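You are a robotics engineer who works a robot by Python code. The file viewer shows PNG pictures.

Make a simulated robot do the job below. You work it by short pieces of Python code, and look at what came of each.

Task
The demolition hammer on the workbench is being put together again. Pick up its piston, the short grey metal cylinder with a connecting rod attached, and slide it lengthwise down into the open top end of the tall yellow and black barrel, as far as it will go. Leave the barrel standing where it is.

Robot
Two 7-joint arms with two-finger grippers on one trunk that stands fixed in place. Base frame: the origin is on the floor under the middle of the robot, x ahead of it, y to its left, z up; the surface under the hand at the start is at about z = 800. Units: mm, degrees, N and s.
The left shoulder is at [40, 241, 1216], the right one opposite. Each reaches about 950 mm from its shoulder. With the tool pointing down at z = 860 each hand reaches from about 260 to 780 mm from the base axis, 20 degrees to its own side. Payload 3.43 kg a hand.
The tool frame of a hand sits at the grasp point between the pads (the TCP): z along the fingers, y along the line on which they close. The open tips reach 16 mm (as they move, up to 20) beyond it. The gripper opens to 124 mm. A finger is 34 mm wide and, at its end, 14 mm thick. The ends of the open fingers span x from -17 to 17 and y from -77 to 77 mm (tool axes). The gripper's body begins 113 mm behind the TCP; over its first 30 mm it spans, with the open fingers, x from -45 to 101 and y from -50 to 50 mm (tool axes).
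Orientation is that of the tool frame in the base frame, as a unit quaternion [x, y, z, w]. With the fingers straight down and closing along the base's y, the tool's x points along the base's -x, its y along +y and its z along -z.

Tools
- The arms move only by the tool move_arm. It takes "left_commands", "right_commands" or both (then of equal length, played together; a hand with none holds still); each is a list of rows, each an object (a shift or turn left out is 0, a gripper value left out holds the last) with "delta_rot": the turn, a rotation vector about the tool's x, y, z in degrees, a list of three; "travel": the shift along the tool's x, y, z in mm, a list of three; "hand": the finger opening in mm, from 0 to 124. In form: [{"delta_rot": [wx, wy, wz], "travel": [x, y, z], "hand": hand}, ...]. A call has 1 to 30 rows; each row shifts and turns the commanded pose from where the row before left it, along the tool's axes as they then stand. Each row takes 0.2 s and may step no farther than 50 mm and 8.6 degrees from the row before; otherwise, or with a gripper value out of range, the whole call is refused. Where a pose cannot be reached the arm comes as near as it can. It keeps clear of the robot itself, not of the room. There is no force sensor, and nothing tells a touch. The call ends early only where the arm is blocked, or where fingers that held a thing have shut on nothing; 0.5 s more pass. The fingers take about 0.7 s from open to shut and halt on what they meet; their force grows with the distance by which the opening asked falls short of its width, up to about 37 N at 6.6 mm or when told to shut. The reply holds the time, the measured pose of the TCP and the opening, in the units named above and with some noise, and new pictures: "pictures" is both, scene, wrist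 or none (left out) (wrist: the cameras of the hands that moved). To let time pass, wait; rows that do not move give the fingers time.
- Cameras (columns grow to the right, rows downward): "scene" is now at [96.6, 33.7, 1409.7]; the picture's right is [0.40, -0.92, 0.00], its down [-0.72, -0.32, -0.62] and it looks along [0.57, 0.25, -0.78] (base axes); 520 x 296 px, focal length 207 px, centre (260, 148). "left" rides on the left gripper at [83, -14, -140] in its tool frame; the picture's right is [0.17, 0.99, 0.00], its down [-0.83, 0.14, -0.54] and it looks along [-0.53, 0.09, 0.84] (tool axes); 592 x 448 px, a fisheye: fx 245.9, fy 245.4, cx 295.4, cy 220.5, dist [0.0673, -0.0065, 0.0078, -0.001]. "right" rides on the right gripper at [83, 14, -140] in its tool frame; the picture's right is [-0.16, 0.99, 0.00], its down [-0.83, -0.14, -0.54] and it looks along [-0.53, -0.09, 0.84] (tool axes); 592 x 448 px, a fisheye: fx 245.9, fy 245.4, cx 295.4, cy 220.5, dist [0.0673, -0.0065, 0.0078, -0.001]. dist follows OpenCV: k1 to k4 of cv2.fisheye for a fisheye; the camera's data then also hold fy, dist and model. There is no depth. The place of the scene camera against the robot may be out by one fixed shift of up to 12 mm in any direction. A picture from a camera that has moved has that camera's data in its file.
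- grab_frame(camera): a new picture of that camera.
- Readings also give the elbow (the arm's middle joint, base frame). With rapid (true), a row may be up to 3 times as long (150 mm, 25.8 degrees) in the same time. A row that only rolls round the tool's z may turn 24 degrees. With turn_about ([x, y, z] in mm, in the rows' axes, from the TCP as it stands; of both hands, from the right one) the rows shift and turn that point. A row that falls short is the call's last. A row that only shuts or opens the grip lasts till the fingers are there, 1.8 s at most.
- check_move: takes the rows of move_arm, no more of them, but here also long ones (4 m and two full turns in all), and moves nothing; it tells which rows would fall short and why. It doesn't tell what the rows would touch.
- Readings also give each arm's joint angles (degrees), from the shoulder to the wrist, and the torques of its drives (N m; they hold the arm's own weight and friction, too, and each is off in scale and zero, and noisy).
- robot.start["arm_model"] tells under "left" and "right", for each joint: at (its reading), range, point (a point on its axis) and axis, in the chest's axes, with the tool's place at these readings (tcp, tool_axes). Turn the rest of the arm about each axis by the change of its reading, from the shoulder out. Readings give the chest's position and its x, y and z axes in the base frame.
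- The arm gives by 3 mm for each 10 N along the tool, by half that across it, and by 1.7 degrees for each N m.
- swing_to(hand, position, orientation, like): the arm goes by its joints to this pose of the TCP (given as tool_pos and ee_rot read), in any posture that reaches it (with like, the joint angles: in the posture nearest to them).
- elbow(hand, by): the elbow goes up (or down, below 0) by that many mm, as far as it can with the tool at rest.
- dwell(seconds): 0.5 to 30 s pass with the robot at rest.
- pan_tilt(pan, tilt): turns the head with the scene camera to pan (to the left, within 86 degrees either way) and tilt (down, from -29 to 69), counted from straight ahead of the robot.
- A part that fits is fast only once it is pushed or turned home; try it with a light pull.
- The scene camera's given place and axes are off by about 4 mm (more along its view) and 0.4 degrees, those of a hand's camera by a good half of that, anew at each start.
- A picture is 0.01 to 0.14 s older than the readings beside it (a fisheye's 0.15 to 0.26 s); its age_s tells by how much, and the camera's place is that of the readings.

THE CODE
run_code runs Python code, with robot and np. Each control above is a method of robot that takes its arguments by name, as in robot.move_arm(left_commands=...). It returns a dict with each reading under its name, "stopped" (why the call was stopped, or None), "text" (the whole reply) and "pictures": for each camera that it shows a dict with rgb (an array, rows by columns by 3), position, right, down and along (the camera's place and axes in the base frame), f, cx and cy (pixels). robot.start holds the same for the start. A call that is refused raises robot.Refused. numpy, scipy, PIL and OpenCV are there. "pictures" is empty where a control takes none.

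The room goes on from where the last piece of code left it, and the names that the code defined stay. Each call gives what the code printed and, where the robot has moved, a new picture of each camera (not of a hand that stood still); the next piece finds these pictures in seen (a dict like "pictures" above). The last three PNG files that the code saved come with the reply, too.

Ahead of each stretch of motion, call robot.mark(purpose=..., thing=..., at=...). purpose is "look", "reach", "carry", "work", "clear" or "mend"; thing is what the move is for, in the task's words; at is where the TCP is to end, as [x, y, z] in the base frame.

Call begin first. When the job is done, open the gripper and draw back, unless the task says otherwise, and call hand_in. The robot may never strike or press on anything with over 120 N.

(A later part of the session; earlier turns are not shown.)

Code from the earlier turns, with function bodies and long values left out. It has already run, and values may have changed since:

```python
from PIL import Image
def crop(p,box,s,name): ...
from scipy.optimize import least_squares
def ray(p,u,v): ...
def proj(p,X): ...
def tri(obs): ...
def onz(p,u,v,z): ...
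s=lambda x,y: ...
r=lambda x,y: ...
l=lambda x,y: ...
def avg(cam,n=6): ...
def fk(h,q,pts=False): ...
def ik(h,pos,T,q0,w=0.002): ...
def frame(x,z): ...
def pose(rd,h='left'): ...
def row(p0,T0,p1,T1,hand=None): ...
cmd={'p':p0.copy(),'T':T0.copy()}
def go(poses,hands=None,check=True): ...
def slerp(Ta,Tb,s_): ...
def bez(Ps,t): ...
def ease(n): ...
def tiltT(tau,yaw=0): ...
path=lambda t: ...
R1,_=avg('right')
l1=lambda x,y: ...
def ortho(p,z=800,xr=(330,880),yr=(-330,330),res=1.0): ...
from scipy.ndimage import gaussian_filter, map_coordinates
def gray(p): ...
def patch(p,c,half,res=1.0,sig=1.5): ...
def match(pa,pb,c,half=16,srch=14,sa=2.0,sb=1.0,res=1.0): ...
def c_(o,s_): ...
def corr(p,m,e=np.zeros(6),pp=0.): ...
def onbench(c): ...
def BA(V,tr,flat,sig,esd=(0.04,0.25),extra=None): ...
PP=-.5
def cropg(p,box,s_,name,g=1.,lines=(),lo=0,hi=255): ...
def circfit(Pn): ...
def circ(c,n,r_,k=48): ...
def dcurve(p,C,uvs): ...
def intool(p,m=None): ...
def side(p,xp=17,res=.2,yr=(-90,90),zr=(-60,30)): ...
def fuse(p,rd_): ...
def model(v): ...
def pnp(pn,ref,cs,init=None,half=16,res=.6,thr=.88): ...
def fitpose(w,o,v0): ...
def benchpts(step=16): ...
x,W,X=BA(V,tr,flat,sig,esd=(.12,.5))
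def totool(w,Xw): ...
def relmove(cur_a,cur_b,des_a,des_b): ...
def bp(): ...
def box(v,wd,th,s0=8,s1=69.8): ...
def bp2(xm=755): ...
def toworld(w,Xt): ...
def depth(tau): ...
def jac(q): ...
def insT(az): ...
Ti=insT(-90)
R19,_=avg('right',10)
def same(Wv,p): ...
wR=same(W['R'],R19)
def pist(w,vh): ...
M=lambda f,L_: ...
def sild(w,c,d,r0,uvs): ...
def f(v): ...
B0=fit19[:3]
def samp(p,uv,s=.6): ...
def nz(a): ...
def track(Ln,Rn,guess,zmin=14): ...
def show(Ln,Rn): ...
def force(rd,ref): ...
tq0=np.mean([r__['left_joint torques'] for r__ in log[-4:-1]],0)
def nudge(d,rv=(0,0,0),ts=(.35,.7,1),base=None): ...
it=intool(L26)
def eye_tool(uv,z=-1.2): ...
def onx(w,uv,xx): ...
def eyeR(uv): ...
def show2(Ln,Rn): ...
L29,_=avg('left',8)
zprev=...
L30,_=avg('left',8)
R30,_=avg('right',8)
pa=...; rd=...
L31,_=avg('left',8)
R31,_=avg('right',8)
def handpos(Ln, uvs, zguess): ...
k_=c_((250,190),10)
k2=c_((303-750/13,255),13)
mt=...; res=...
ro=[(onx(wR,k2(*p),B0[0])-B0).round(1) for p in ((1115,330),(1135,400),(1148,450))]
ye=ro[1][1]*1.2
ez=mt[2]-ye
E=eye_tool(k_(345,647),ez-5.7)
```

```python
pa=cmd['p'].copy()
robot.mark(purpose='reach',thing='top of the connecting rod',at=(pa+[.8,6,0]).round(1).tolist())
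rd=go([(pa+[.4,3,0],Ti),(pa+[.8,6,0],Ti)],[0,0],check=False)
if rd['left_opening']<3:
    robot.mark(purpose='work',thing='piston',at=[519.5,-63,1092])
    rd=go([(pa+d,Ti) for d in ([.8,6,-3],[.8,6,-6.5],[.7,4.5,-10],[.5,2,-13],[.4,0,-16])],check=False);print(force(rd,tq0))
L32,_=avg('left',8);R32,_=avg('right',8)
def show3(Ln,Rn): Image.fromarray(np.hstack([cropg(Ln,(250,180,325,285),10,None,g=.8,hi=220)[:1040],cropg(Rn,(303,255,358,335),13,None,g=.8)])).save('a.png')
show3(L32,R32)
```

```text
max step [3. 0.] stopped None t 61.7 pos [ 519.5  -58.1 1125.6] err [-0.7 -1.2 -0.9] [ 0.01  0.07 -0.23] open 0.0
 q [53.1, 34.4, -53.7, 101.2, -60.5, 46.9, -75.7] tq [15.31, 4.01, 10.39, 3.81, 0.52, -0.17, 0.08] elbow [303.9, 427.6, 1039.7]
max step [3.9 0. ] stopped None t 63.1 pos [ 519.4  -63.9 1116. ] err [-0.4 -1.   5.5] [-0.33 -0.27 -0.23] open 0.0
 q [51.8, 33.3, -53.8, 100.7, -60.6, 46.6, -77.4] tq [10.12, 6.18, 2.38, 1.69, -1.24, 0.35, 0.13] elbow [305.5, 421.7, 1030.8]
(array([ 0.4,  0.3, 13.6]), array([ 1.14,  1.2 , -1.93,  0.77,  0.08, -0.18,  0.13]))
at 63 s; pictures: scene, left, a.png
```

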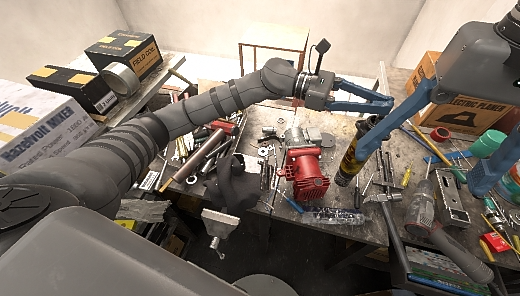

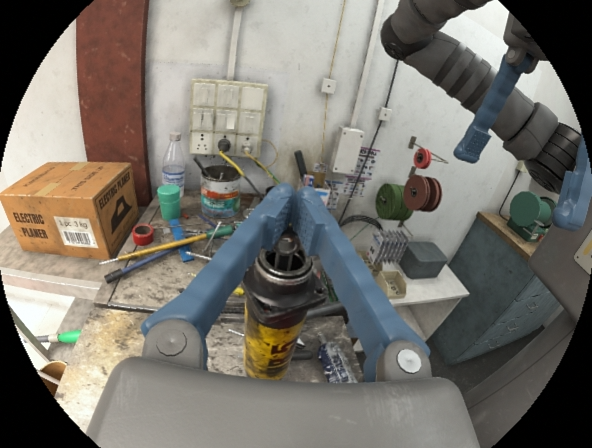

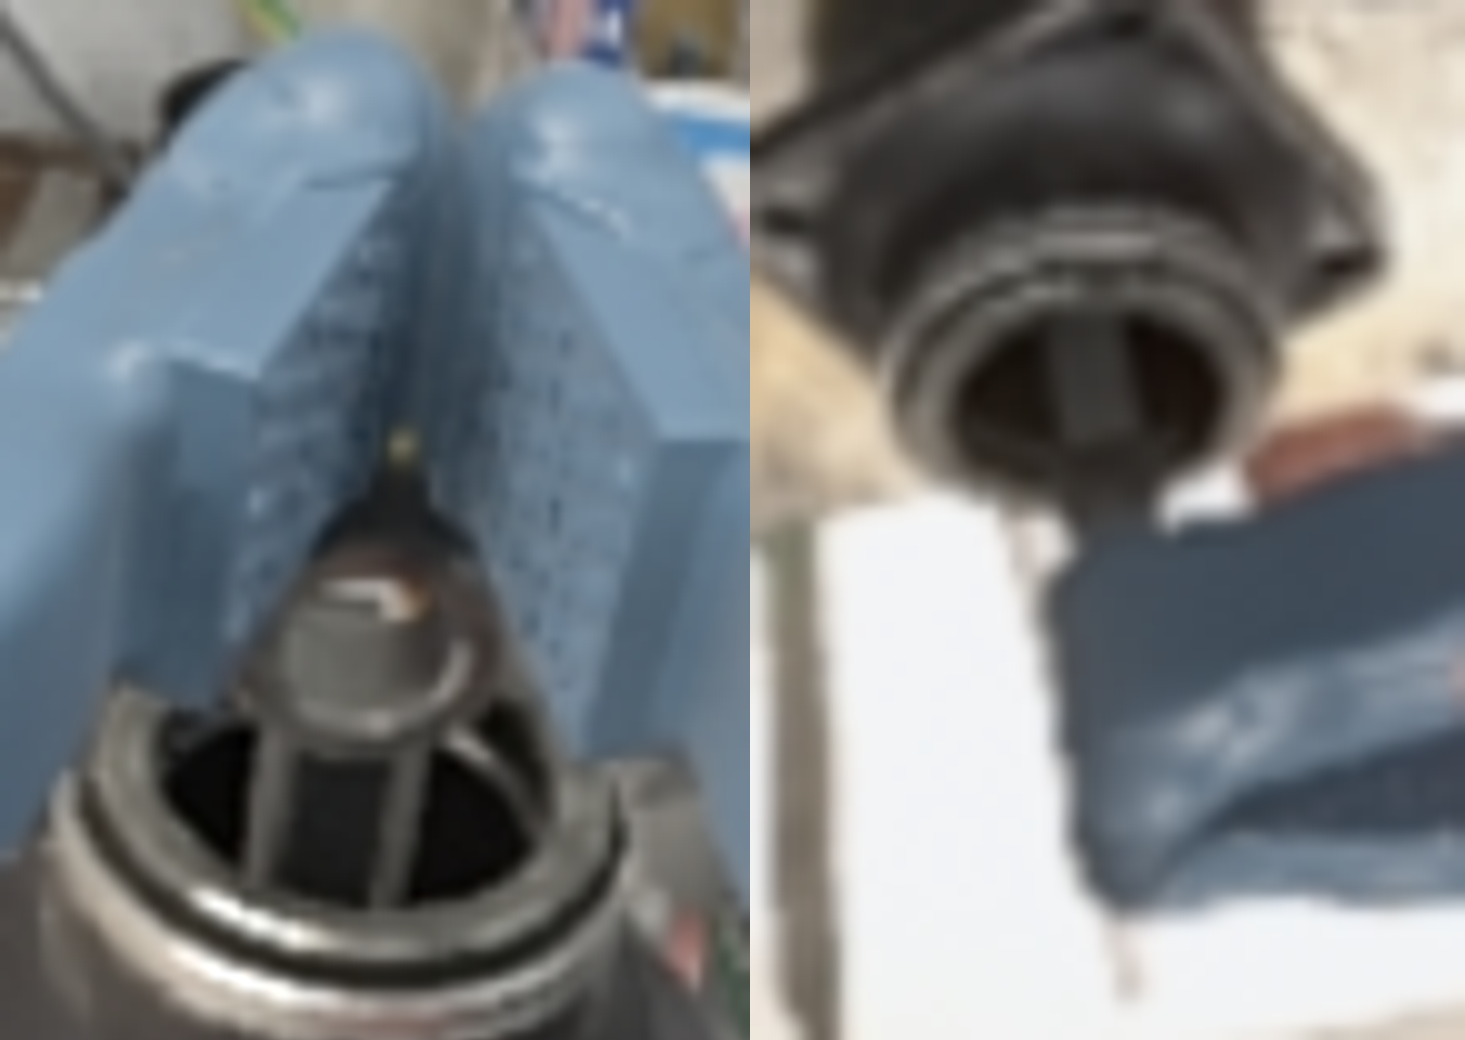

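```python
robot.mark(purpose='work',thing='piston',at=[519.5,-63,1092])
zprev=rd['left_tool_pos'][2]
while True:
    st=min(8,cmd['p'][2]-1086.5)
    if st<2: break
    pa=cmd['p'].copy()
    rd=go([(pa+[0,0,-st*t],Ti) for t in (.35,.7,1)],check=False);F=force(rd,tq0)[0];z=rd['left_tool_pos'][2]
    print('   F',F,'advanced',round(zprev-z,1),'depth',round(85.5+1116-z,1))
    if rd['stopped'] or F[2]>19 or F[2]<8 or abs(F[0])>3.5 or abs(F[1])>4.5 or zprev-z<.5*st or rd['left_opening']>4: break
    zprev=z
L33,_=avg('left',8);R33,_=avg('right',8)
show3(L33,R33)
```

```text
max step [2.8 0. ] stopped None t 64.1 pos [ 518.7  -64.6 1107.6] err [-1.1 -1.7  5.1] [-0.5  -0.33 -0.17] open 0.0
 q [50.9, 33.2, -53.7, 100.3, -60.5, 46.8, -78.7] tq [9.6, 7.57, 2.03, 1.17, -1.23, 0.49, 0.14] elbow [299.8, 420.3, 1028.2]
   F [ 1.3 -2.7 14.4] advanced 8.4 depth 93.9
max step [2.8 0. ] stopped None t 65.2 pos [ 519.   -64.5 1099.5] err [-0.8 -1.6  5. ] [-0.44 -0.27 -0.34] open 0.0
 q [50.1, 33.0, -53.7, 99.8, -60.5, 47.1, -79.9] tq [9.49, 6.64, 1.72, 1.8, -1.34, 0.34, 0.09] elbow [300.9, 419.4, 1026.0]
   F [ 1.1  0.1 14.4] advanced 8.1 depth 102.0
max step [2.8 0. ] stopped None t 66.2 pos [ 519.2  -63.6 1091.9] err [-0.6 -0.7  5.4] [-0.5  -0.33 -0.17] open 0.0
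 q [49.3, 32.9, -53.6, 99.3, -60.4, 47.6, -81.2] tq [9.41, 6.53, 1.9, 1.27, -1.33, 0.42, 0.14] elbow [298.9, 417.9, 1018.8]
   F [ 1.5 -0.5 14.5] advanced 7.6 depth 109.6
at 66 s; pictures: scene, left, a.png
```

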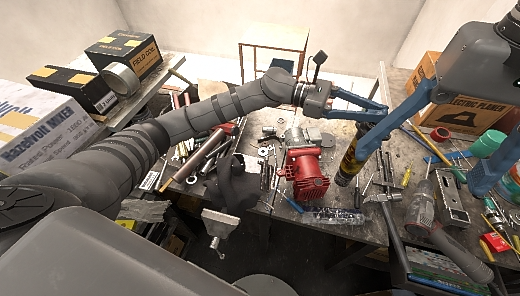

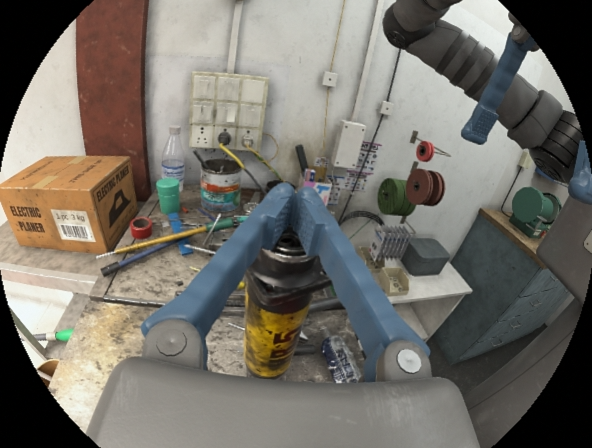

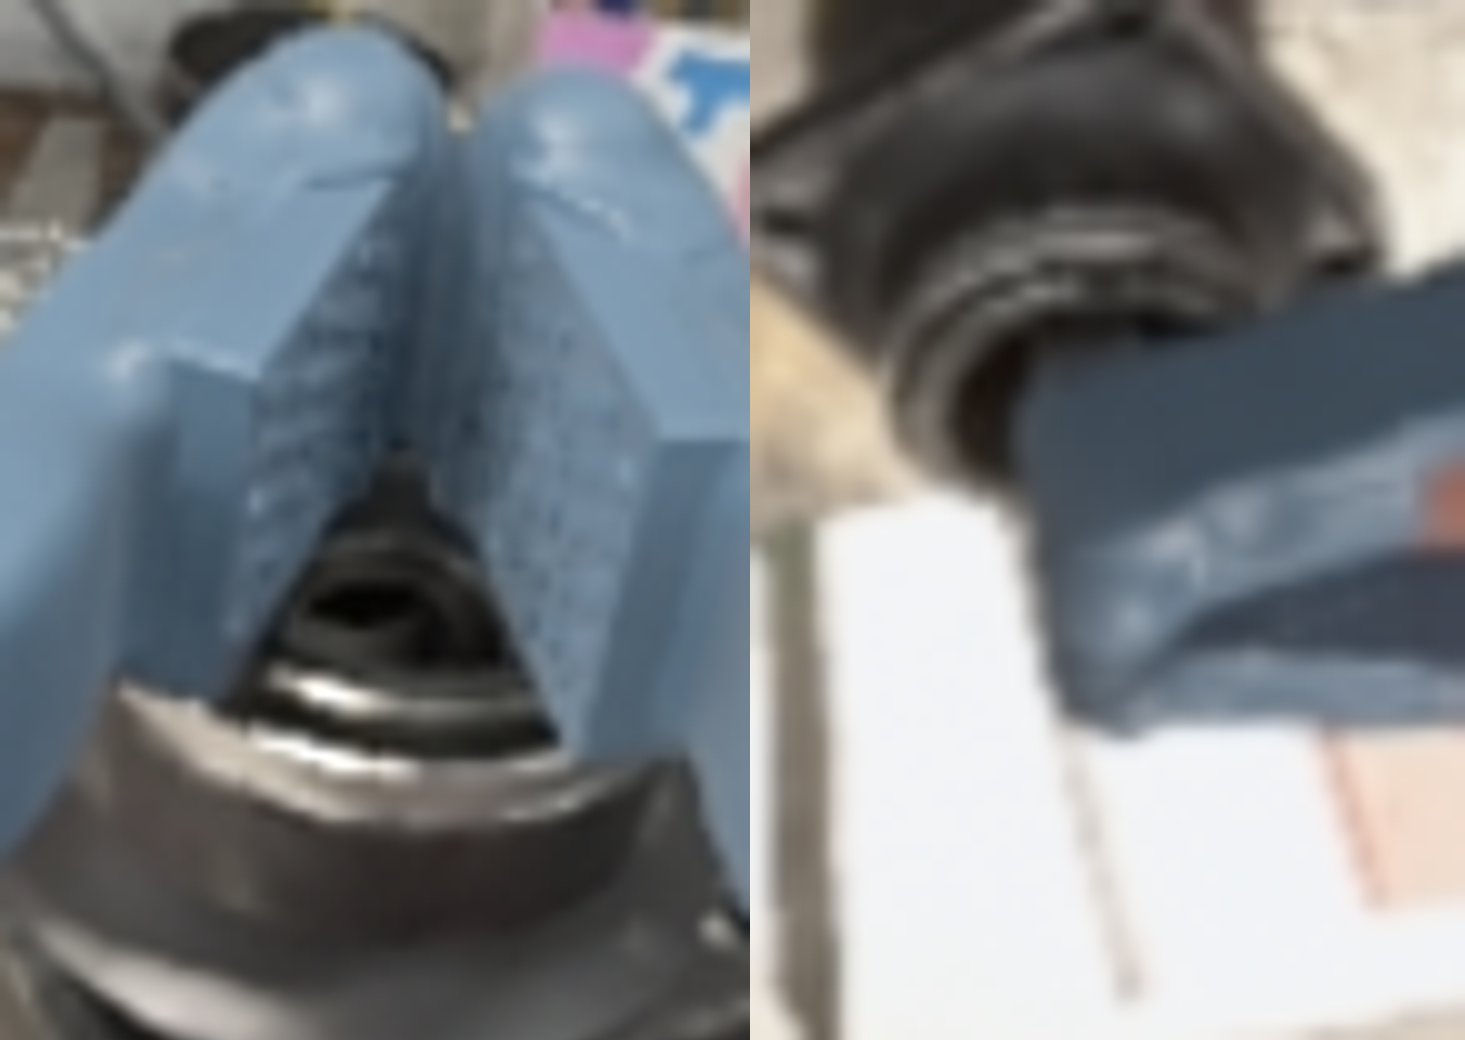

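```python
Mc=np.array([519.2,-68.8,1074.3]);cc=np.array([-12,30,14.5])
Tp=frame([0,-1,1],[0,-1,-1])
pa,Ta=cmd['p'].copy(),cmd['T'].copy()
c0=np.array([-12,0,11.]);ca=pa+Ta@c0
pb=Mc+[0,0,5+14]-Tp@cc;cb=pb+Tp@c0
ps=[(pa+[0,0,7],Ta),(pa+[0,0,15],Ta)]
for t in (.08,.24,.42,.6,.78,.93,1):
    T=slerp(Ta,Tp,t);c=ca+(cb-ca)*t;c[2]=cb[2]+1*(1-t)
    ps.append((c-T@c0,T))
print(ca,cb)
robot.mark(purpose='reach',thing='top of the connecting rod',at=pb.round(1).tolist())
rd=go(ps,[0,0,0,15,30,44,44,44,44])
L34,_=avg('left',8);R34,_=avg('right',8);S34,_=avg('scene',4)
w34=corr(fuse(L34,rd),x[:6],pp=PP)
cropg(w34,(255,170,375,290),9,'a.png',g=.8,hi=220)
cropg(same(W['R'],R34),(300,255,375,345),12,'b.png',g=.8,lines=[np.array([B0,B0+[0,0,14],B0+[0,0,40]])])
```

```text
[ 519.76753751  -73.99867539 1074.59124899] [ 549.2         -66.32512627 1095.77487373]
max step [8.1 8.2] stopped None t 68.5 pos [ 547.7  -68.5 1110.6] err [-1.5 -1.5 -1.4] [-0.    0.16 -0.24] open 43.8
 q [91.3, 28.0, -81.1, 91.9, -86.5, 69.7, -49.5] tq [18.36, 0.08, 11.33, -0.5, 0.14, -0.28, 0.06] elbow [377.6, 385.3, 1224.1]
at 69 s; pictures: scene, left, a.png, b.png
```

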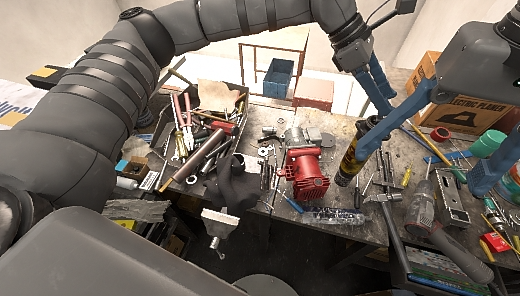

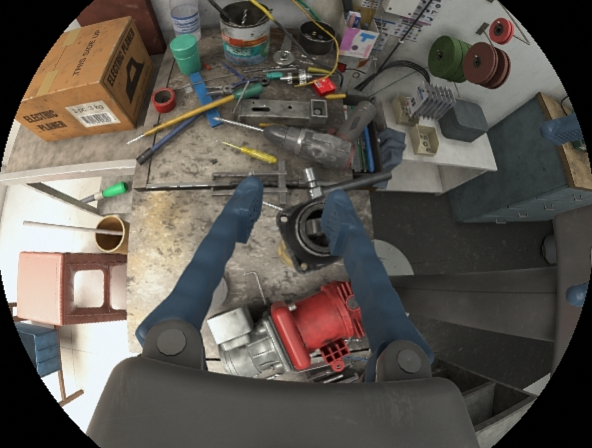

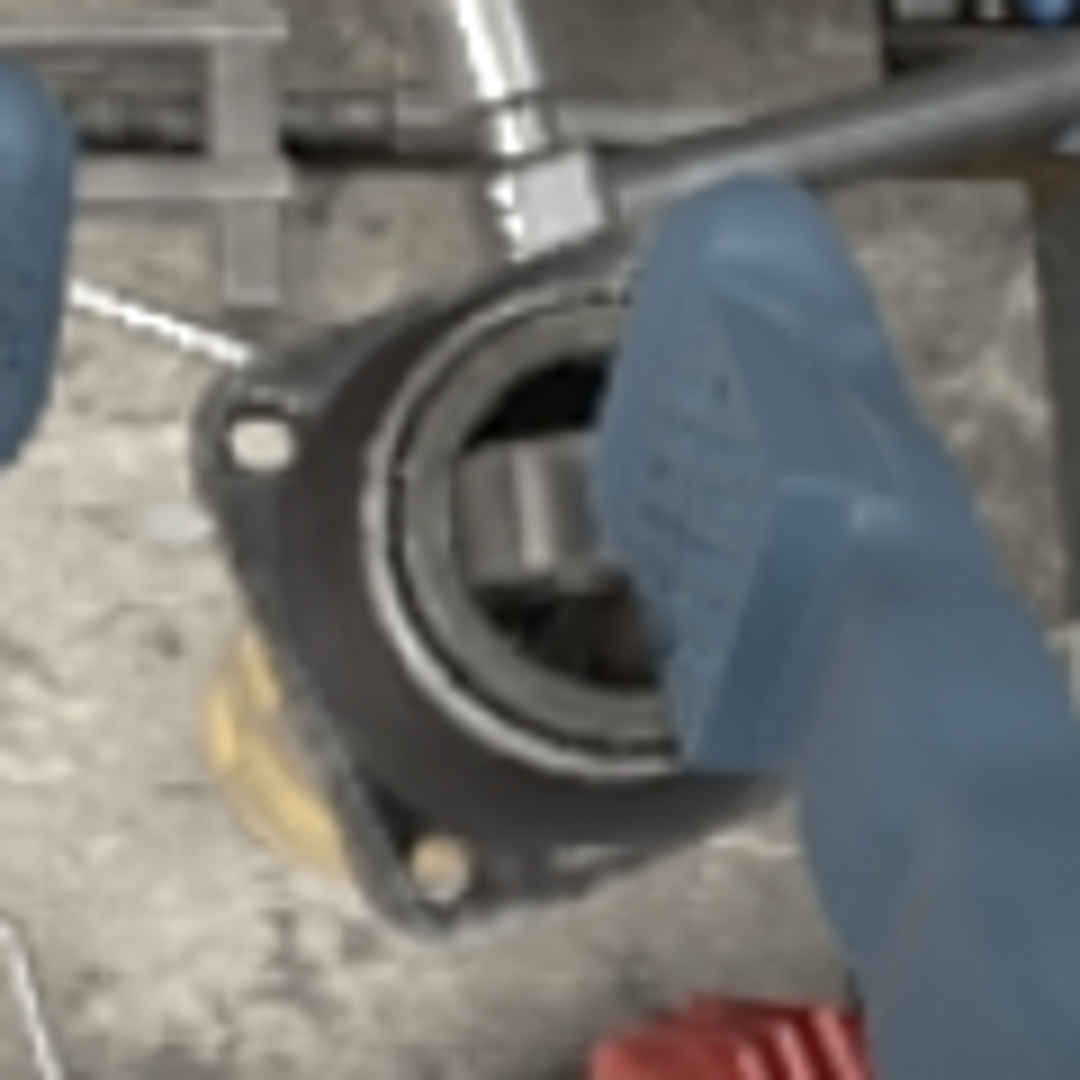

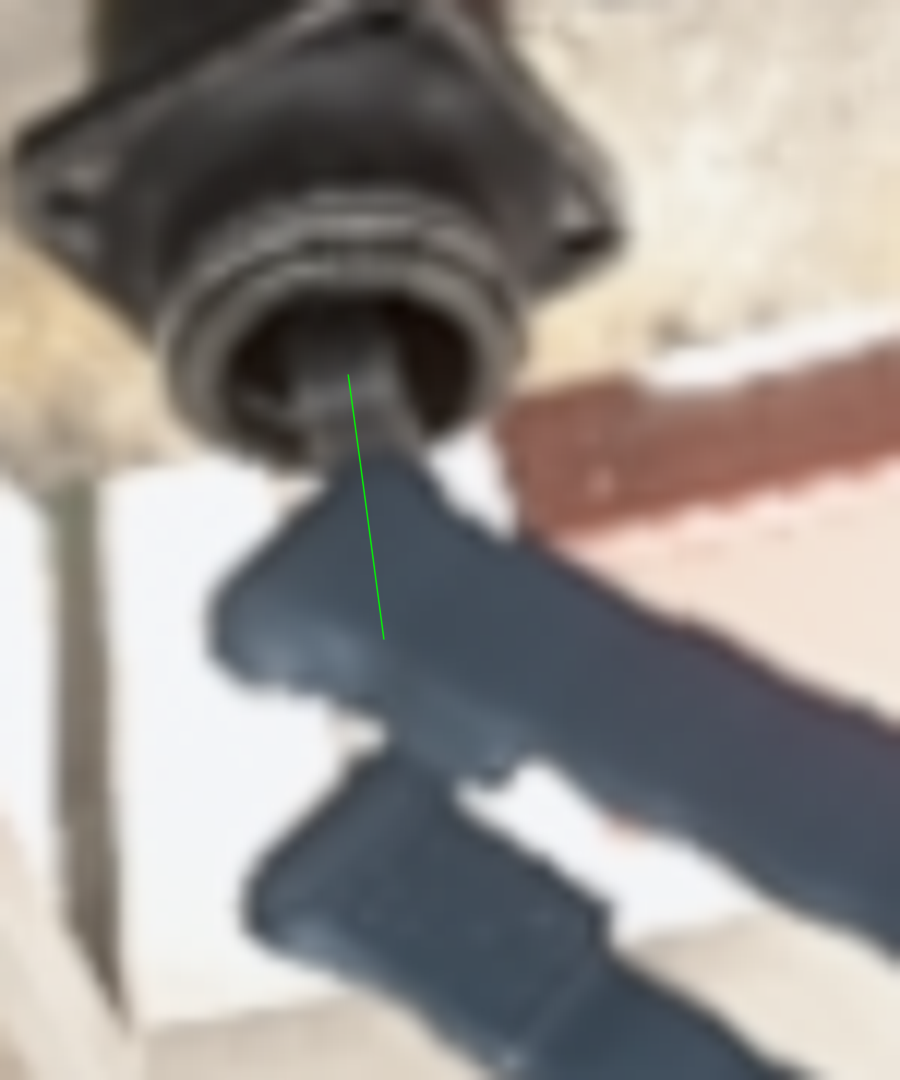

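```python
j_=c_((255,170),9);j2=c_((300,255),12)
mo=M(j_,[(600,352),(540,370),(485,415),(452,480),(450,550),(475,615),(525,665),(590,690),(650,692)])
gr=M(j_,[(620,297),(550,305),(480,345),(425,405),(398,490),(402,580),(445,665),(510,722),(590,750),(670,748)])
s_=least_squares(lambda c:np.r_[dcurve(w34,circ(c,[0,0,1],15.66),mo)/.3,dcurve(w34,circ(c-[0,0,2.17],[0,0,1],21.08),gr)/.3,(c[2]-B0[2])/1.5],B0);m34=s_.x
print('mouth',m34.round(2),s_.fun.std().round(2),'in tool',totool(w34,m34).round(2),'corner rel',(toworld(w34,cc)-m34).round(2))
print('near finger',[(onx(wR,j2(*p),B0[0]-4)-B0)[1:].round(1).tolist() for p in [(215,595),(280,525),(345,462),(380,447),(415,455),(450,500),(520,540),(600,588),(690,622)]])
print('far finger',[(onx(wR,j2(*p),B0[0]+56)-B0)[1:].round(1).tolist() for p in [(250,875),(310,815),(370,758),(440,775),(470,812),(540,860),(610,905)]])
print('eye',[(onz(w34,*j_(*p),m34[2]+zz)-m34).round(1).tolist() for p,zz in (((455,510),-3),((530,440),5),((540,580),5))])
```

```text
mouth [ 519.31  -70.05 1076.37] 1.46 in tool [-23.38  28.64  24.6 ] corner rel [-1.35 -0.89 15.19]
near finger [[-18.1, 34.4], [-10.1, 25.3], [-1.8, 17.1], [2.4, 15.4], [6.3, 17.2], [9.5, 24.5], [16.5, 31.4], [24.3, 39.5], [33.3, 45.7]]
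far finger [[-18.3, 33.7], [-10.0, 25.6], [-1.6, 17.8], [7.1, 21.6], [10.2, 27.8], [18.0, 36.2], [25.7, 44.0]]
eye [[14.9, 0.6, -3.0], [10.1, -4.9, 5.0], [7.9, 7.4, 5.0]]
at 69 s; pictures: none, as the robot has not moved
```

```python
z34=rd['left_tool_pos'][2];tqh=np.array(rd['left_joint torques'])
pa=cmd['p'].copy()
robot.mark(purpose='work',thing='piston',at=(pa+[2.2,0,-28]).round(1).tolist())
rd=go([(pa+d,Tp) for d in ([1.2,0,-2.8],[2.2,0,-6])],check=False)
tq1=np.array(rd['left_joint torques']);zprev=rd['left_tool_pos'][2]
for i,st in enumerate((9,8,5,5)):
    pa=cmd['p'].copy()
    rd=go([(pa+[0,0,-st*t],Tp) for t in ((.35,.7,1) if st>5 else (.5,1))],check=False);F=force(rd,tq1)[0];z=rd['left_tool_pos'][2]
    print('   F',F,'advanced',round(zprev-z,1),'corner above rim',round(15.4+z-z34,1))
    if rd['stopped'] or F[2]>19 or abs(F[0])>4 or abs(F[1])>5 or (i>1 and zprev-z<.4*st) or 15.4+z-z34<-9: break
    zprev=z
L35,_=avg('left',8);R35,_=avg('right',8)
def show4(Ln,Rn): Image.fromarray(np.hstack([cropg(Ln,(275,170,375,280),8,None,g=.8,hi=220),cropg(Rn,(300,250,360,330),11,None,g=.8)])).save('a.png')
show4(L35,R35)
```

```text
max step [3.4 0. ] stopped None t 69.3 pos [ 550.2  -69.8 1105.8] err [-1.2 -2.8 -0.2] [-0.08  0.09 -0.21] open 43.8
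 q [90.9, 27.9, -81.3, 91.5, -86.5, 69.5, -49.8] tq [17.79, 0.0, 11.9, -0.28, 0.18, -0.42, 0.03] elbow [376.2, 385.1, 1225.6]
max step [3.2 0. ] stopped None t 70.3 pos [ 550.8  -69.  1099.7] err [-0.6 -2.   2.7] [-0.18  0.19 -0.17] open 43.8
 q [90.3, 27.9, -81.4, 91.5, -86.5, 69.0, -50.1] tq [14.47, 1.26, 7.31, -0.16, -0.47, 0.06, -0.2] elbow [377.2, 384.7, 1221.3]
   F [-0.8 -0.7  7.2] advanced 6.1 corner above rim 4.5
max step [2.8 0. ] stopped None t 71.2 pos [ 550.6  -68.8 1096.1] err [-0.8 -1.8  7.1] [-0.33  0.56 -0.14] open 43.8
 q [89.7, 28.0, -81.4, 91.4, -86.4, 68.7, -50.3] tq [12.36, 1.58, 3.36, 0.36, -1.3, 0.26, -0.28] elbow [379.0, 385.8, 1218.8]
   F [-2.3  0.2 13.5] advanced 3.6 corner above rim 0.9
max step [2.5 0. ] stopped None t 72.0 pos [ 551.3  -68.8 1091.1] err [-0.1 -1.8  7.1] [-0.44  0.6  -0.25] open 43.9
 q [89.2, 28.0, -81.5, 91.4, -86.5, 68.4, -50.4] tq [12.31, 2.85, 3.01, -0.28, -1.55, 0.19, -0.42] elbow [378.7, 387.2, 1214.4]
   F [-3.3 -1.2 13.7] advanced 5.0 corner above rim -4.1
max step [2.5 0. ] stopped None t 72.8 pos [ 549.6  -66.8 1086.4] err [-1.8  0.2  7.4] [-0.33  0.56 -0.14] open 43.6
 q [88.8, 28.2, -81.7, 91.8, -86.8, 67.9, -50.3] tq [12.3, 0.35, 3.17, -0.15, -1.29, 0.27, -0.39] elbow [379.4, 388.4, 1213.2]
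   F [-2.4  1.6 14.3] advanced 4.7 corner above rim -8.8
at 73 s; pictures: scene, left, a.png
```

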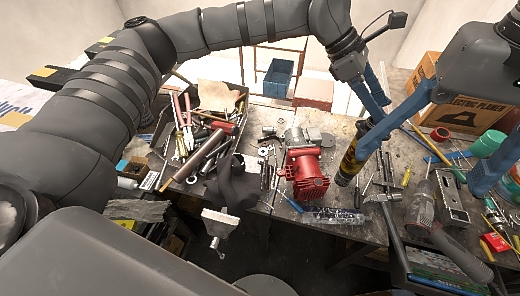

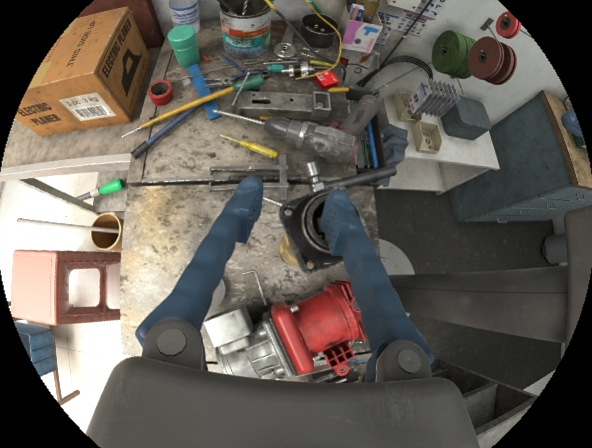

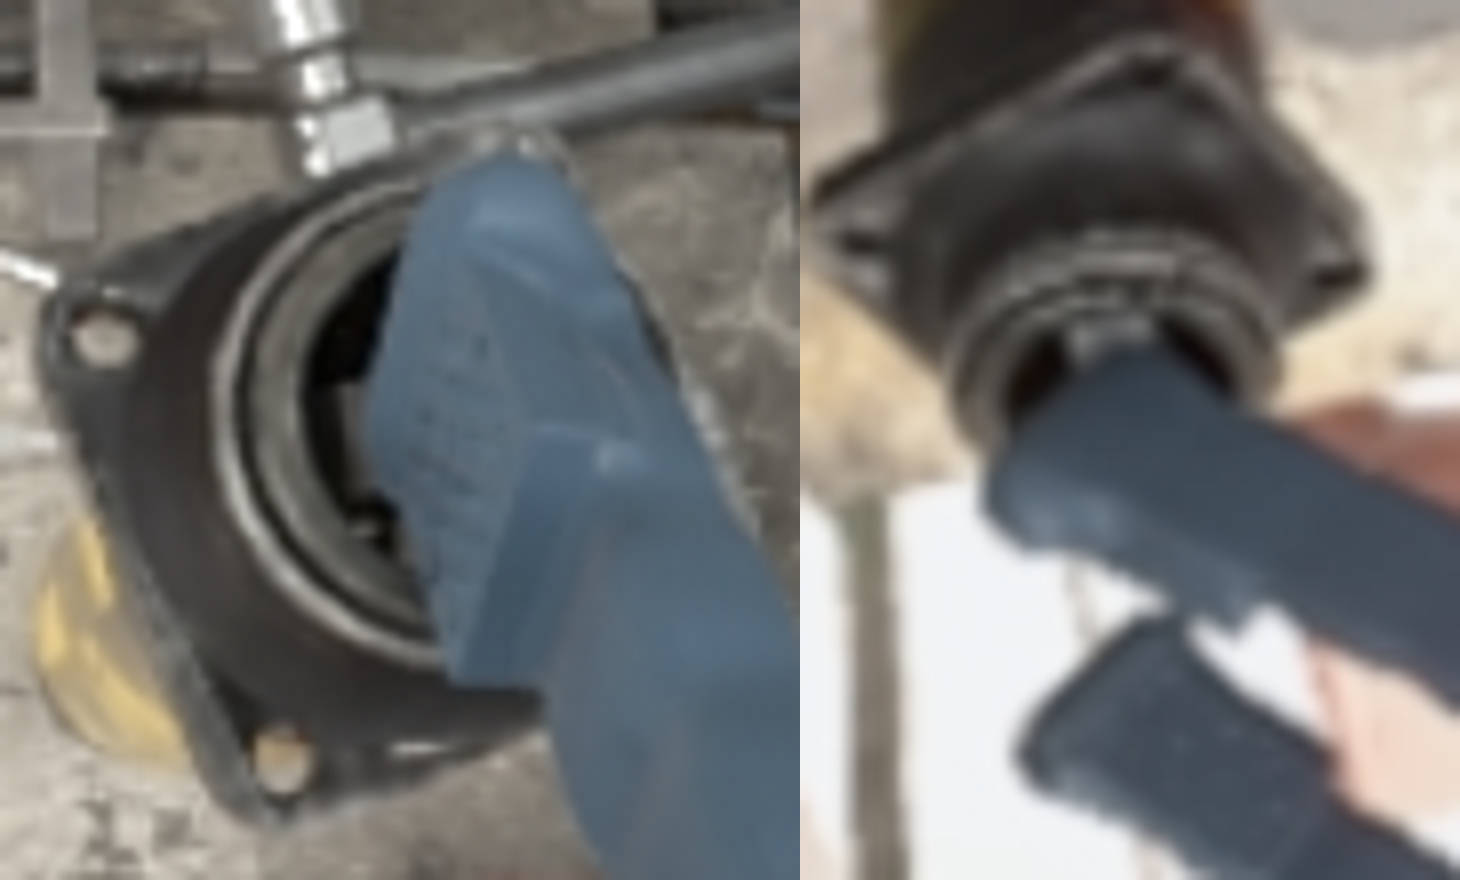

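```python
def shift(pa_,pb_,box):
    ys,xs=np.mgrid[box[1]:box[3],box[0]:box[2]];uv=np.c_[xs.ravel(),ys.ravel()].astype(float)
    a=nz(samp(pa_,uv));g=gaussian_filter(pb_['rgbf'].mean(2),.6)
    s_=least_squares(lambda t:nz(map_coordinates(g,[uv[:,1]+t[1],uv[:,0]+t[0]],order=3))-a,[.01,.01]);return s_.x.round(2),round(s_.cost,3)
for nm,p_ in (('R19',R19),('R30',R30),('R34',R34),('R35',R35)): print(nm,shift(R1,p_,(298,248,345,274)))
j3=c_((300-800/11,250),11);j4=c_((275,170),8)
print('far finger',[(onx(wR,j3(*p),B0[0]+57.5)-B0)[1:].round(1).tolist() for p in [(1018,735),(1075,675),(1125,625),(1190,635),(1230,680),(1290,720)]])
w35=corr(fuse(L35,rd),x[:6],pp=PP)
mo=M(j4,[(390,255),(345,290),(310,350),(302,420),(320,490),(365,545),(410,575)])
gr=M(j4,[(415,185),(350,207),(290,260),(250,330),(240,420),(262,510),(320,590),(390,632),(430,643)])
s_=least_squares(lambda c:np.r_[dcurve(w35,circ(c,[0,0,1],15.66),mo)/.3,dcurve(w35,circ(c-[0,0,2.17],[0,0,1],21.08),gr)/.3,(c[2]-B0[2])/1.5],B0);m35=s_.x
print('mouth',m35.round(2),s_.fun.std().round(2),'corner rel',(toworld(w35,cc)-m35).round(2))
```

```text
R19 (array([ 0.07, -0.  ]), np.float64(0.002))
R30 (array([0.14, 0.14]), np.float64(0.004))
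R34 (array([0.16, 0.02]), np.float64(0.004))
R35 (array([0.06, 0.13]), np.float64(0.005))
far finger [[-18.5, 12.0], [-9.5, 2.4], [-1.3, -5.7], [7.9, -2.6], [12.7, 6.4], [20.3, 14.6]]
mouth [ 520.45  -68.87 1080.12] 1.53 corner rel [ -0.66  -0.91 -12.25]
at 73 s; pictures: none, as the robot has not moved
```

```python
robot.mark(purpose='work',thing='piston',at=(cmd['p']+[0,-1,0]).round(1).tolist())
zprev=rd['left_tool_pos'][2]
for i,st in enumerate((4,4)):
    pa=cmd['p'].copy()
    rd=go([(pa+np.array([0,-.5,-st])*t,Tp) for t in (.5,1)],check=False);F=force(rd,tq1)[0];z=rd['left_tool_pos'][2]
    print('   F',F,'advanced',round(zprev-z,1),'corner above rim',round(15.4+z-z34,1))
    if rd['stopped'] or F[2]>18 or F[2]<8 or abs(F[0])>5 or abs(F[1])>5: break
    zprev=z
L36,_=avg('left',8);R36,_=avg('right',8)
show4(L36,R36);print(shift(R1,R36,(298,248,345,274)))
```

```text
max step [2. 0.] stopped None t 73.6 pos [ 550.1  -68.4 1080.6] err [-1.3 -0.9  5.6] [-0.33  0.56 -0.14] open 43.6
 q [88.4, 28.1, -81.9, 91.7, -87.0, 67.6, -50.3] tq [12.44, 0.02, 3.44, 0.19, -1.16, 0.31, -0.37] elbow [379.4, 386.5, 1207.8]
   F [-1.8  1.9 13.9] advanced 5.8 corner above rim -14.6
max step [2. 0.] stopped None t 74.4 pos [ 550.7  -69.1 1076.2] err [-0.7 -1.1  5.2] [-0.33  0.56 -0.14] open 43.6
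 q [88.0, 28.2, -82.0, 91.8, -87.1, 67.2, -50.4] tq [12.3, 1.48, 3.56, 0.59, -1.17, 0.29, -0.36] elbow [376.5, 388.2, 1207.2]
   F [-1.7  0.4 13.3] advanced 4.4 corner above rim -19.0
(array([0.1 , 0.13]), np.float64(0.007))
at 74 s; pictures: scene, left, a.png
```

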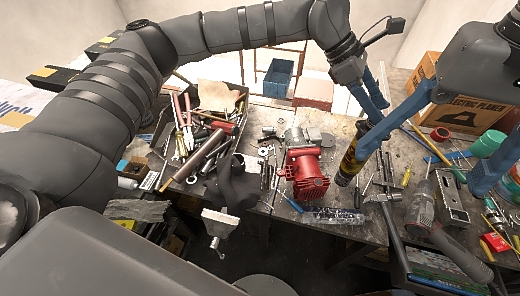

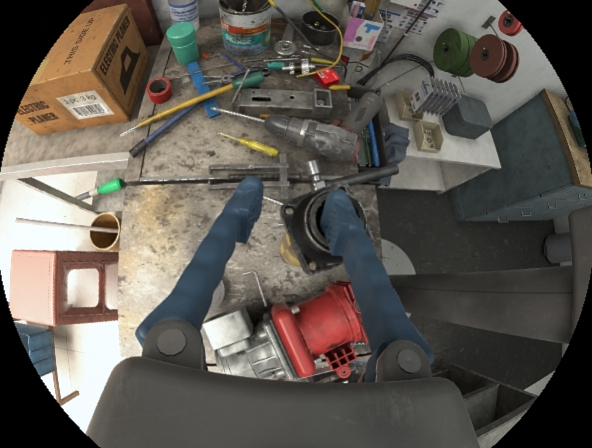

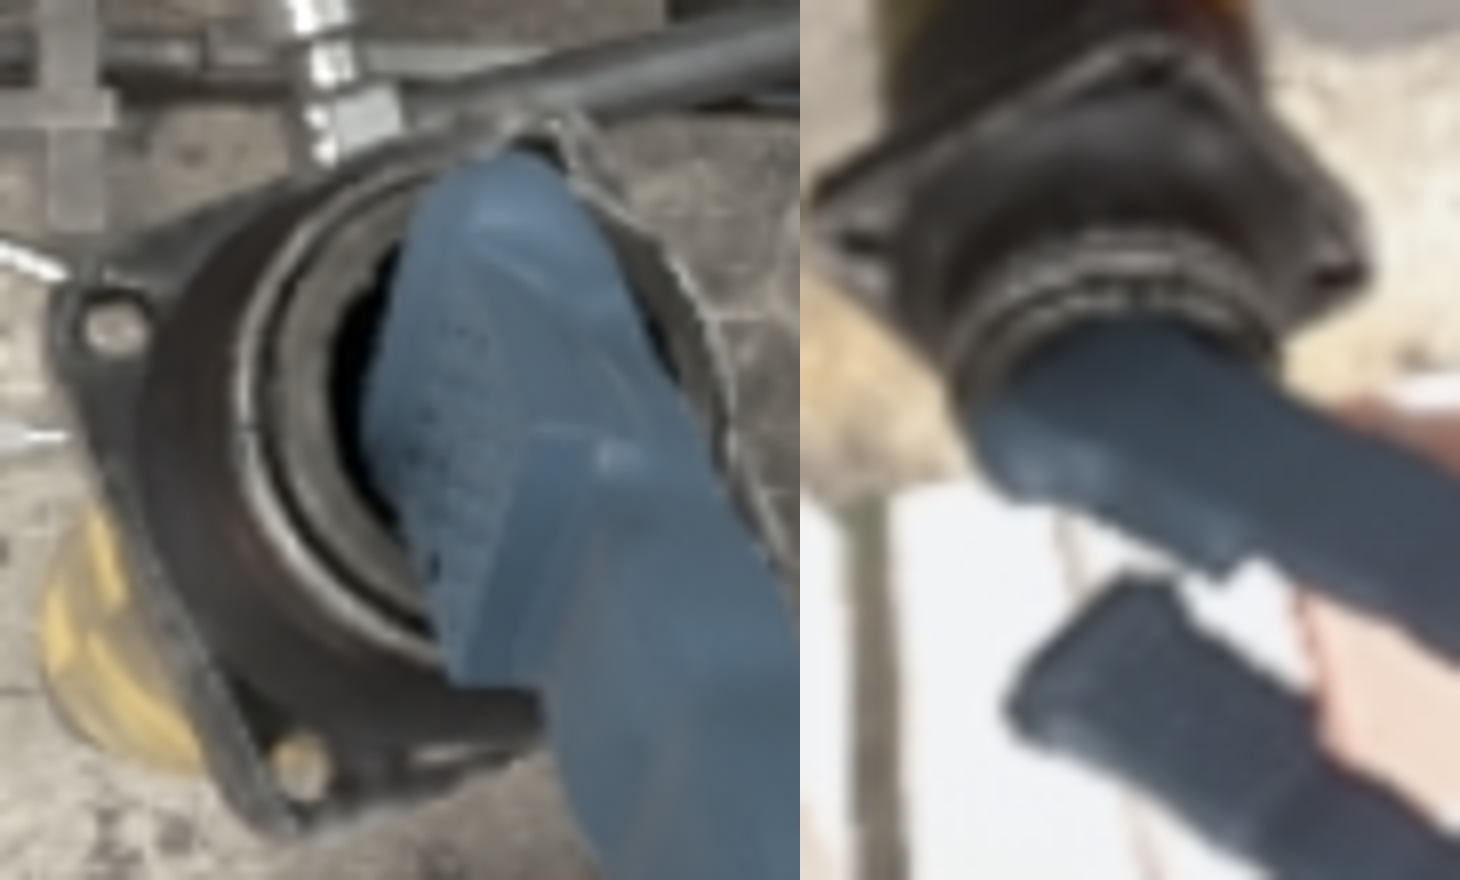

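```python
robot.mark(purpose='work',thing='piston',at=(cmd['p']+[0,0,-4]).round(1).tolist())
zprev=rd['left_tool_pos'][2]
for i,st in enumerate((4,4,4)):
    pa=cmd['p'].copy()
    rd=go([(pa+np.array([0,0,-st])*t,Tp) for t in (.5,1)],check=False);F=force(rd,tq1)[0];z=rd['left_tool_pos'][2]
    print('   F',F,'advanced',round(zprev-z,1),'corner above rim',round(15.4+z-z34,1))
    if rd['stopped'] or F[2]>17 or F[2]<8 or abs(F[0])>5 or abs(F[1])>4 or zprev-z<2: break
    zprev=z
L37,_=avg('left',8);R37,_=avg('right',8)
show4(L37,R37);print(shift(R1,R37,(298,248,345,274)))
```

```text
max step [2. 0.] stopped None t 75.2 pos [ 550.1  -69.  1073.9] err [-1.3 -1.   6.9] [-0.44  0.6  -0.25] open 43.6
 q [87.7, 28.2, -82.0, 91.8, -87.1, 67.1, -50.6] tq [11.28, 1.09, 2.08, 0.49, -1.47, 0.28, -0.35] elbow [377.9, 385.5, 1206.9]
   F [-2.6  1.7 16.1] advanced 2.3 corner above rim -21.3
max step [2. 0.] stopped None t 75.8 pos [ 549.6  -67.3 1072.9] err [-1.8  0.7  9.9] [-0.59  0.75 -0.31] open 43.6
 q [87.5, 28.3, -81.9, 91.7, -86.9, 67.0, -50.9] tq [8.95, 0.3, -1.34, -0.33, -2.01, 0.53, -0.5] elbow [380.6, 388.6, 1209.2]
   F [-3.7  3.4 22.1] advanced 1.0 corner above rim -22.3
(array([-0.1 ,  0.21]), np.float64(0.012))
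at 76 s; pictures: scene, left, a.png
```

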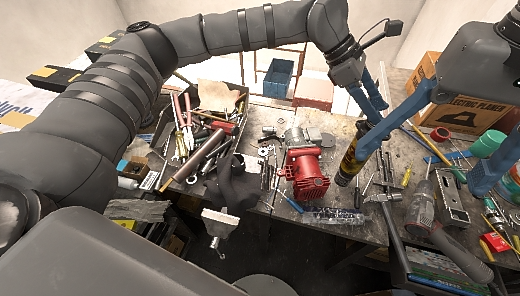

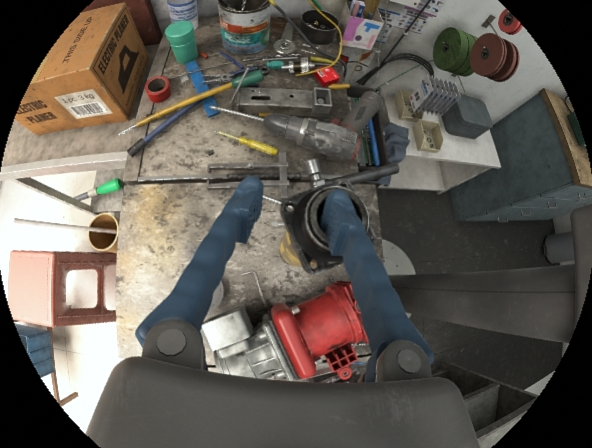

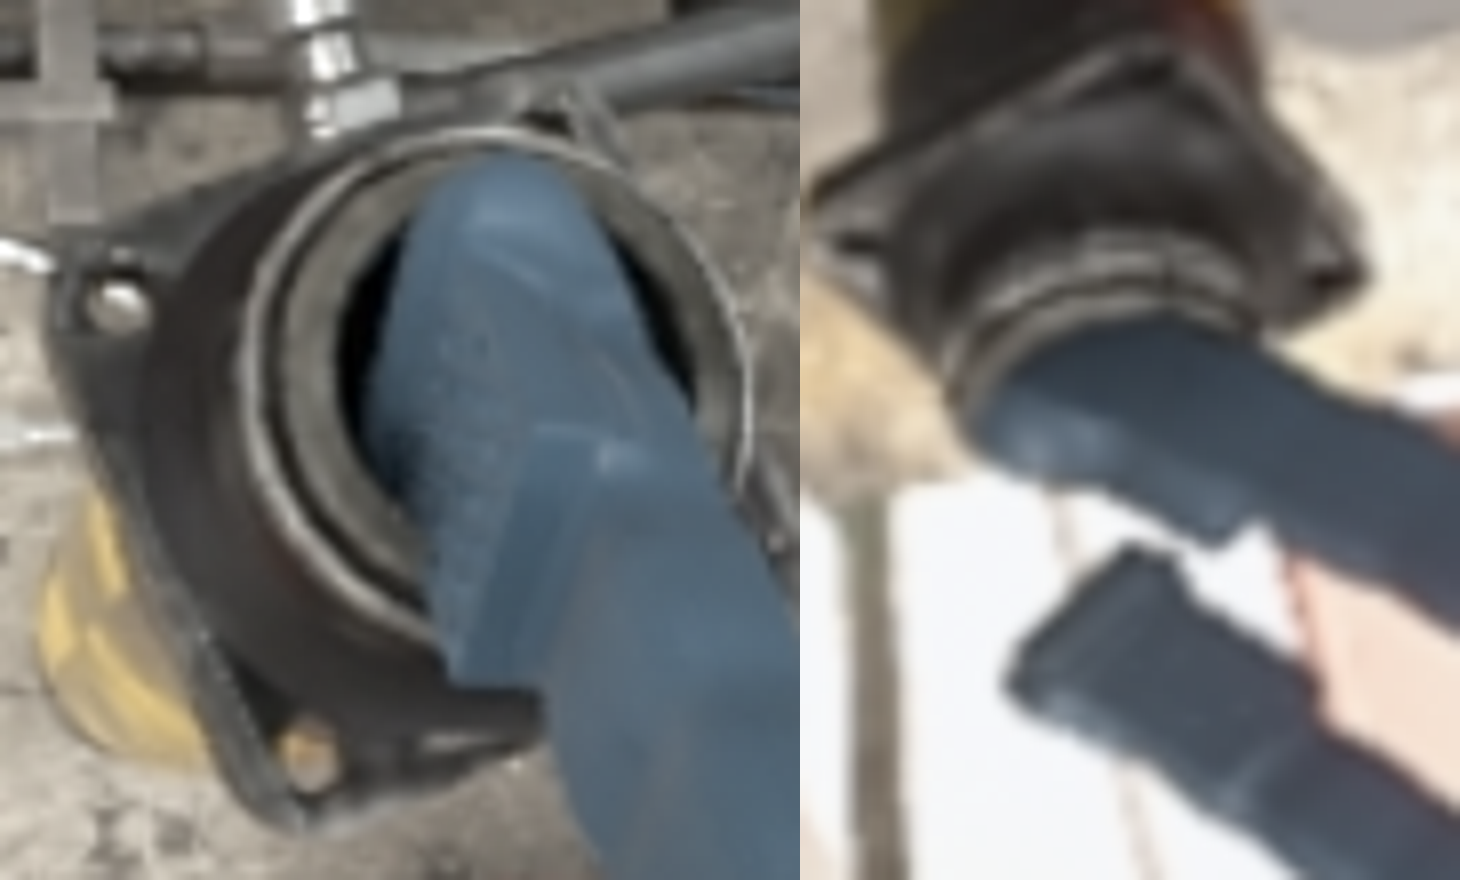

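```python
pa=cmd['p'].copy();zprev=rd['left_tool_pos'][2]
robot.mark(purpose='work',thing='piston',at=[550,-67,1072])
rd=go([(pa+np.array([0,.8,-5])*t,Tp) for t in (.5,1)],check=False);F=force(rd,tq1);z=rd['left_tool_pos'][2]
print('   F',F,'advanced',round(zprev-z,1),'corner above rim',round(15.4+z-z34,1))
L38,_=avg('left',8);R38,_=avg('right',8)
show4(L38,R38)
for p_ in (R36,R37,R38): print(shift(R35,p_,(298,248,345,274)),shift(R35,p_,(298,190,345,245)))
for a,b in ((L36,L37),(L37,L38)): print('barrel in hand cam',shift(a,b,(284,200,316,225)))
```

```text
max step [2.5 0. ] stopped None t 76.5 pos [ 549.5  -67.2 1072.6] err [-1.9  0.  14.6] [-0.84  0.85 -0.27] open 43.6
 q [87.2, 28.4, -81.8, 91.7, -86.7, 66.9, -51.0] tq [5.42, 1.0, -6.97, -0.22, -2.95, 0.97, -0.77] elbow [374.8, 389.5, 1205.7]
   F (array([-5. ,  4. , 31.1]), array([ 2.8 ,  1.06, -3.69,  1.97, -0.  , -0.3 , -0.8 ])) advanced 0.3 corner above rim -22.6
(array([ 0.04, -0.02]), np.float64(0.001)) (array([ 0.04, -0.03]), np.float64(0.0))
(array([-0.15,  0.06]), np.float64(0.003)) (array([-0.1 ,  0.03]), np.float64(0.002))
(array([-0.01,  0.06]), np.float64(0.002)) (array([-0.05,  0.09]), np.float64(0.002))
barrel in hand cam (array([ 0.71, -3.22]), np.float64(0.056))
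barrel in hand cam (array([-0.06,  0.13]), np.float64(0.019))
at 76 s; pictures: scene, a.png
```

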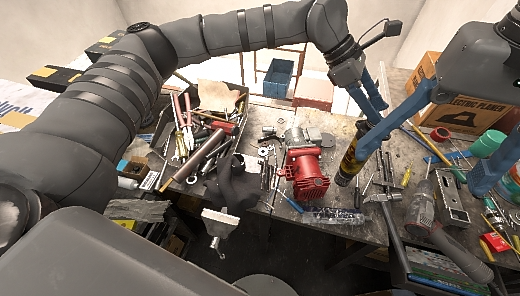

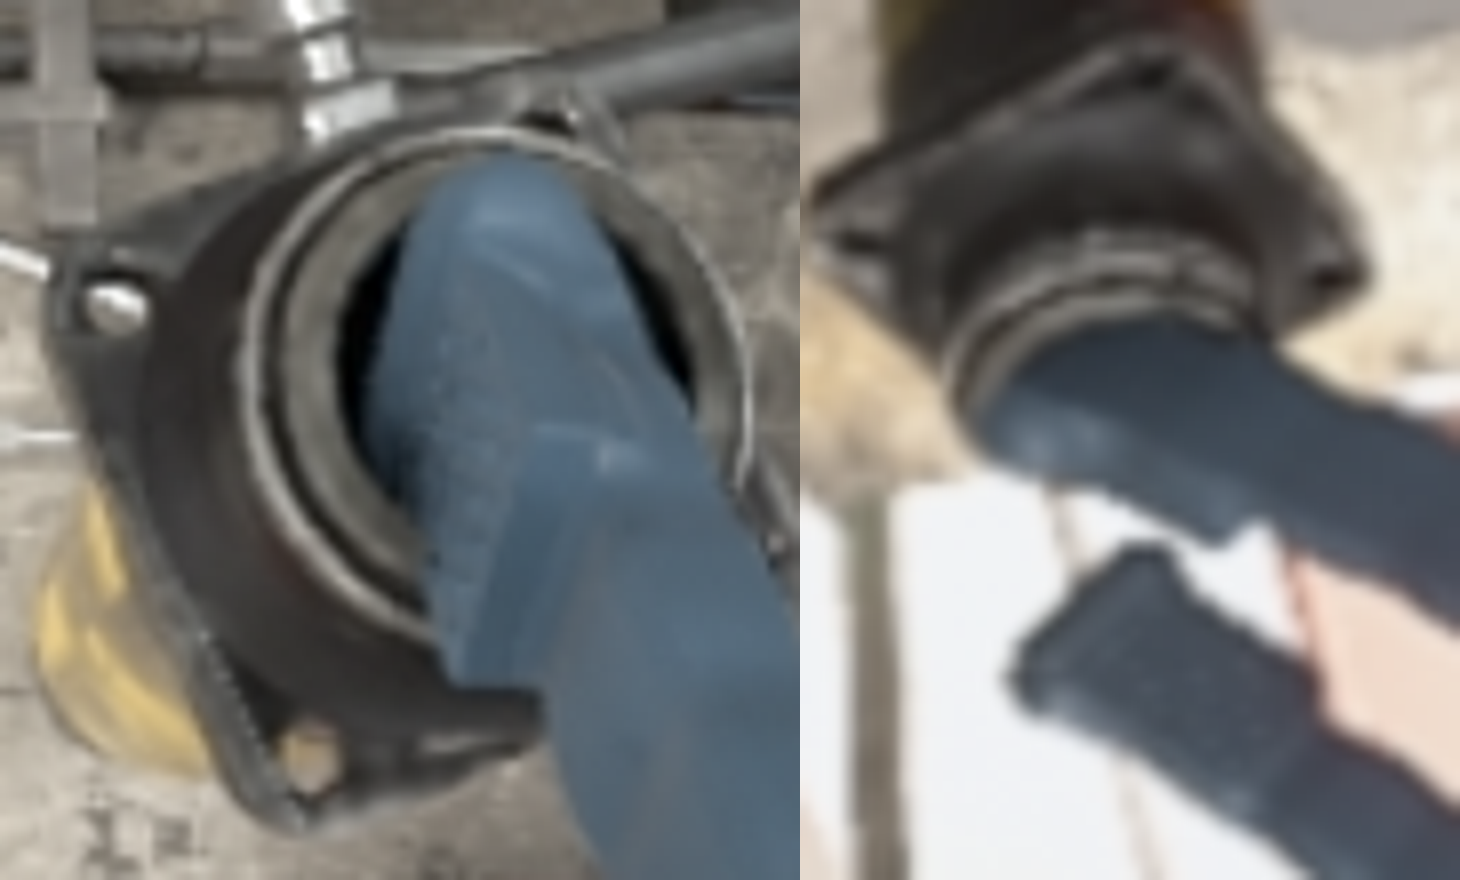

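```python
pa=cmd['p'].copy()
robot.mark(purpose='clear',thing='piston',at=[530,-60,1135])
rd=go([(pa+[0,0,d],Tp) for d in (5,11,17,23,31,40,49,56)]);print(force(rd,tq1))
L39,_=avg('left',16);R39,_=avg('right',16);rd39=rd
print(shift(R1,R39,(298,248,345,274)))
Image.fromarray(np.hstack([cropg(L39,(295,200,345,255),16,None,g=.7,hi=150),cropg(R39,(310,262,350,306),20,None,g=.7,hi=150)])).save('a.png')
```

```text
max step [9. 0.] stopped None t 78.6 pos [ 549.3  -69.7 1112.5] err [-2.1 -2.5 -1.5] [ 0.03  0.13 -0.32] open 43.6
 q [91.3, 27.7, -80.9, 91.3, -86.6, 70.1, -49.8] tq [18.43, -0.02, 12.34, -0.22, 0.34, -0.3, 0.01] elbow [377.9, 382.8, 1230.0]
(array([ 0.8, -0.8, -1.1]), array([ 0.14, -0.18, -0.03, -0.13, -0.01,  0.03, -0.02]))
(array([0.06, 0.08]), np.float64(0.004))
at 79 s; pictures: scene, left, a.png
```

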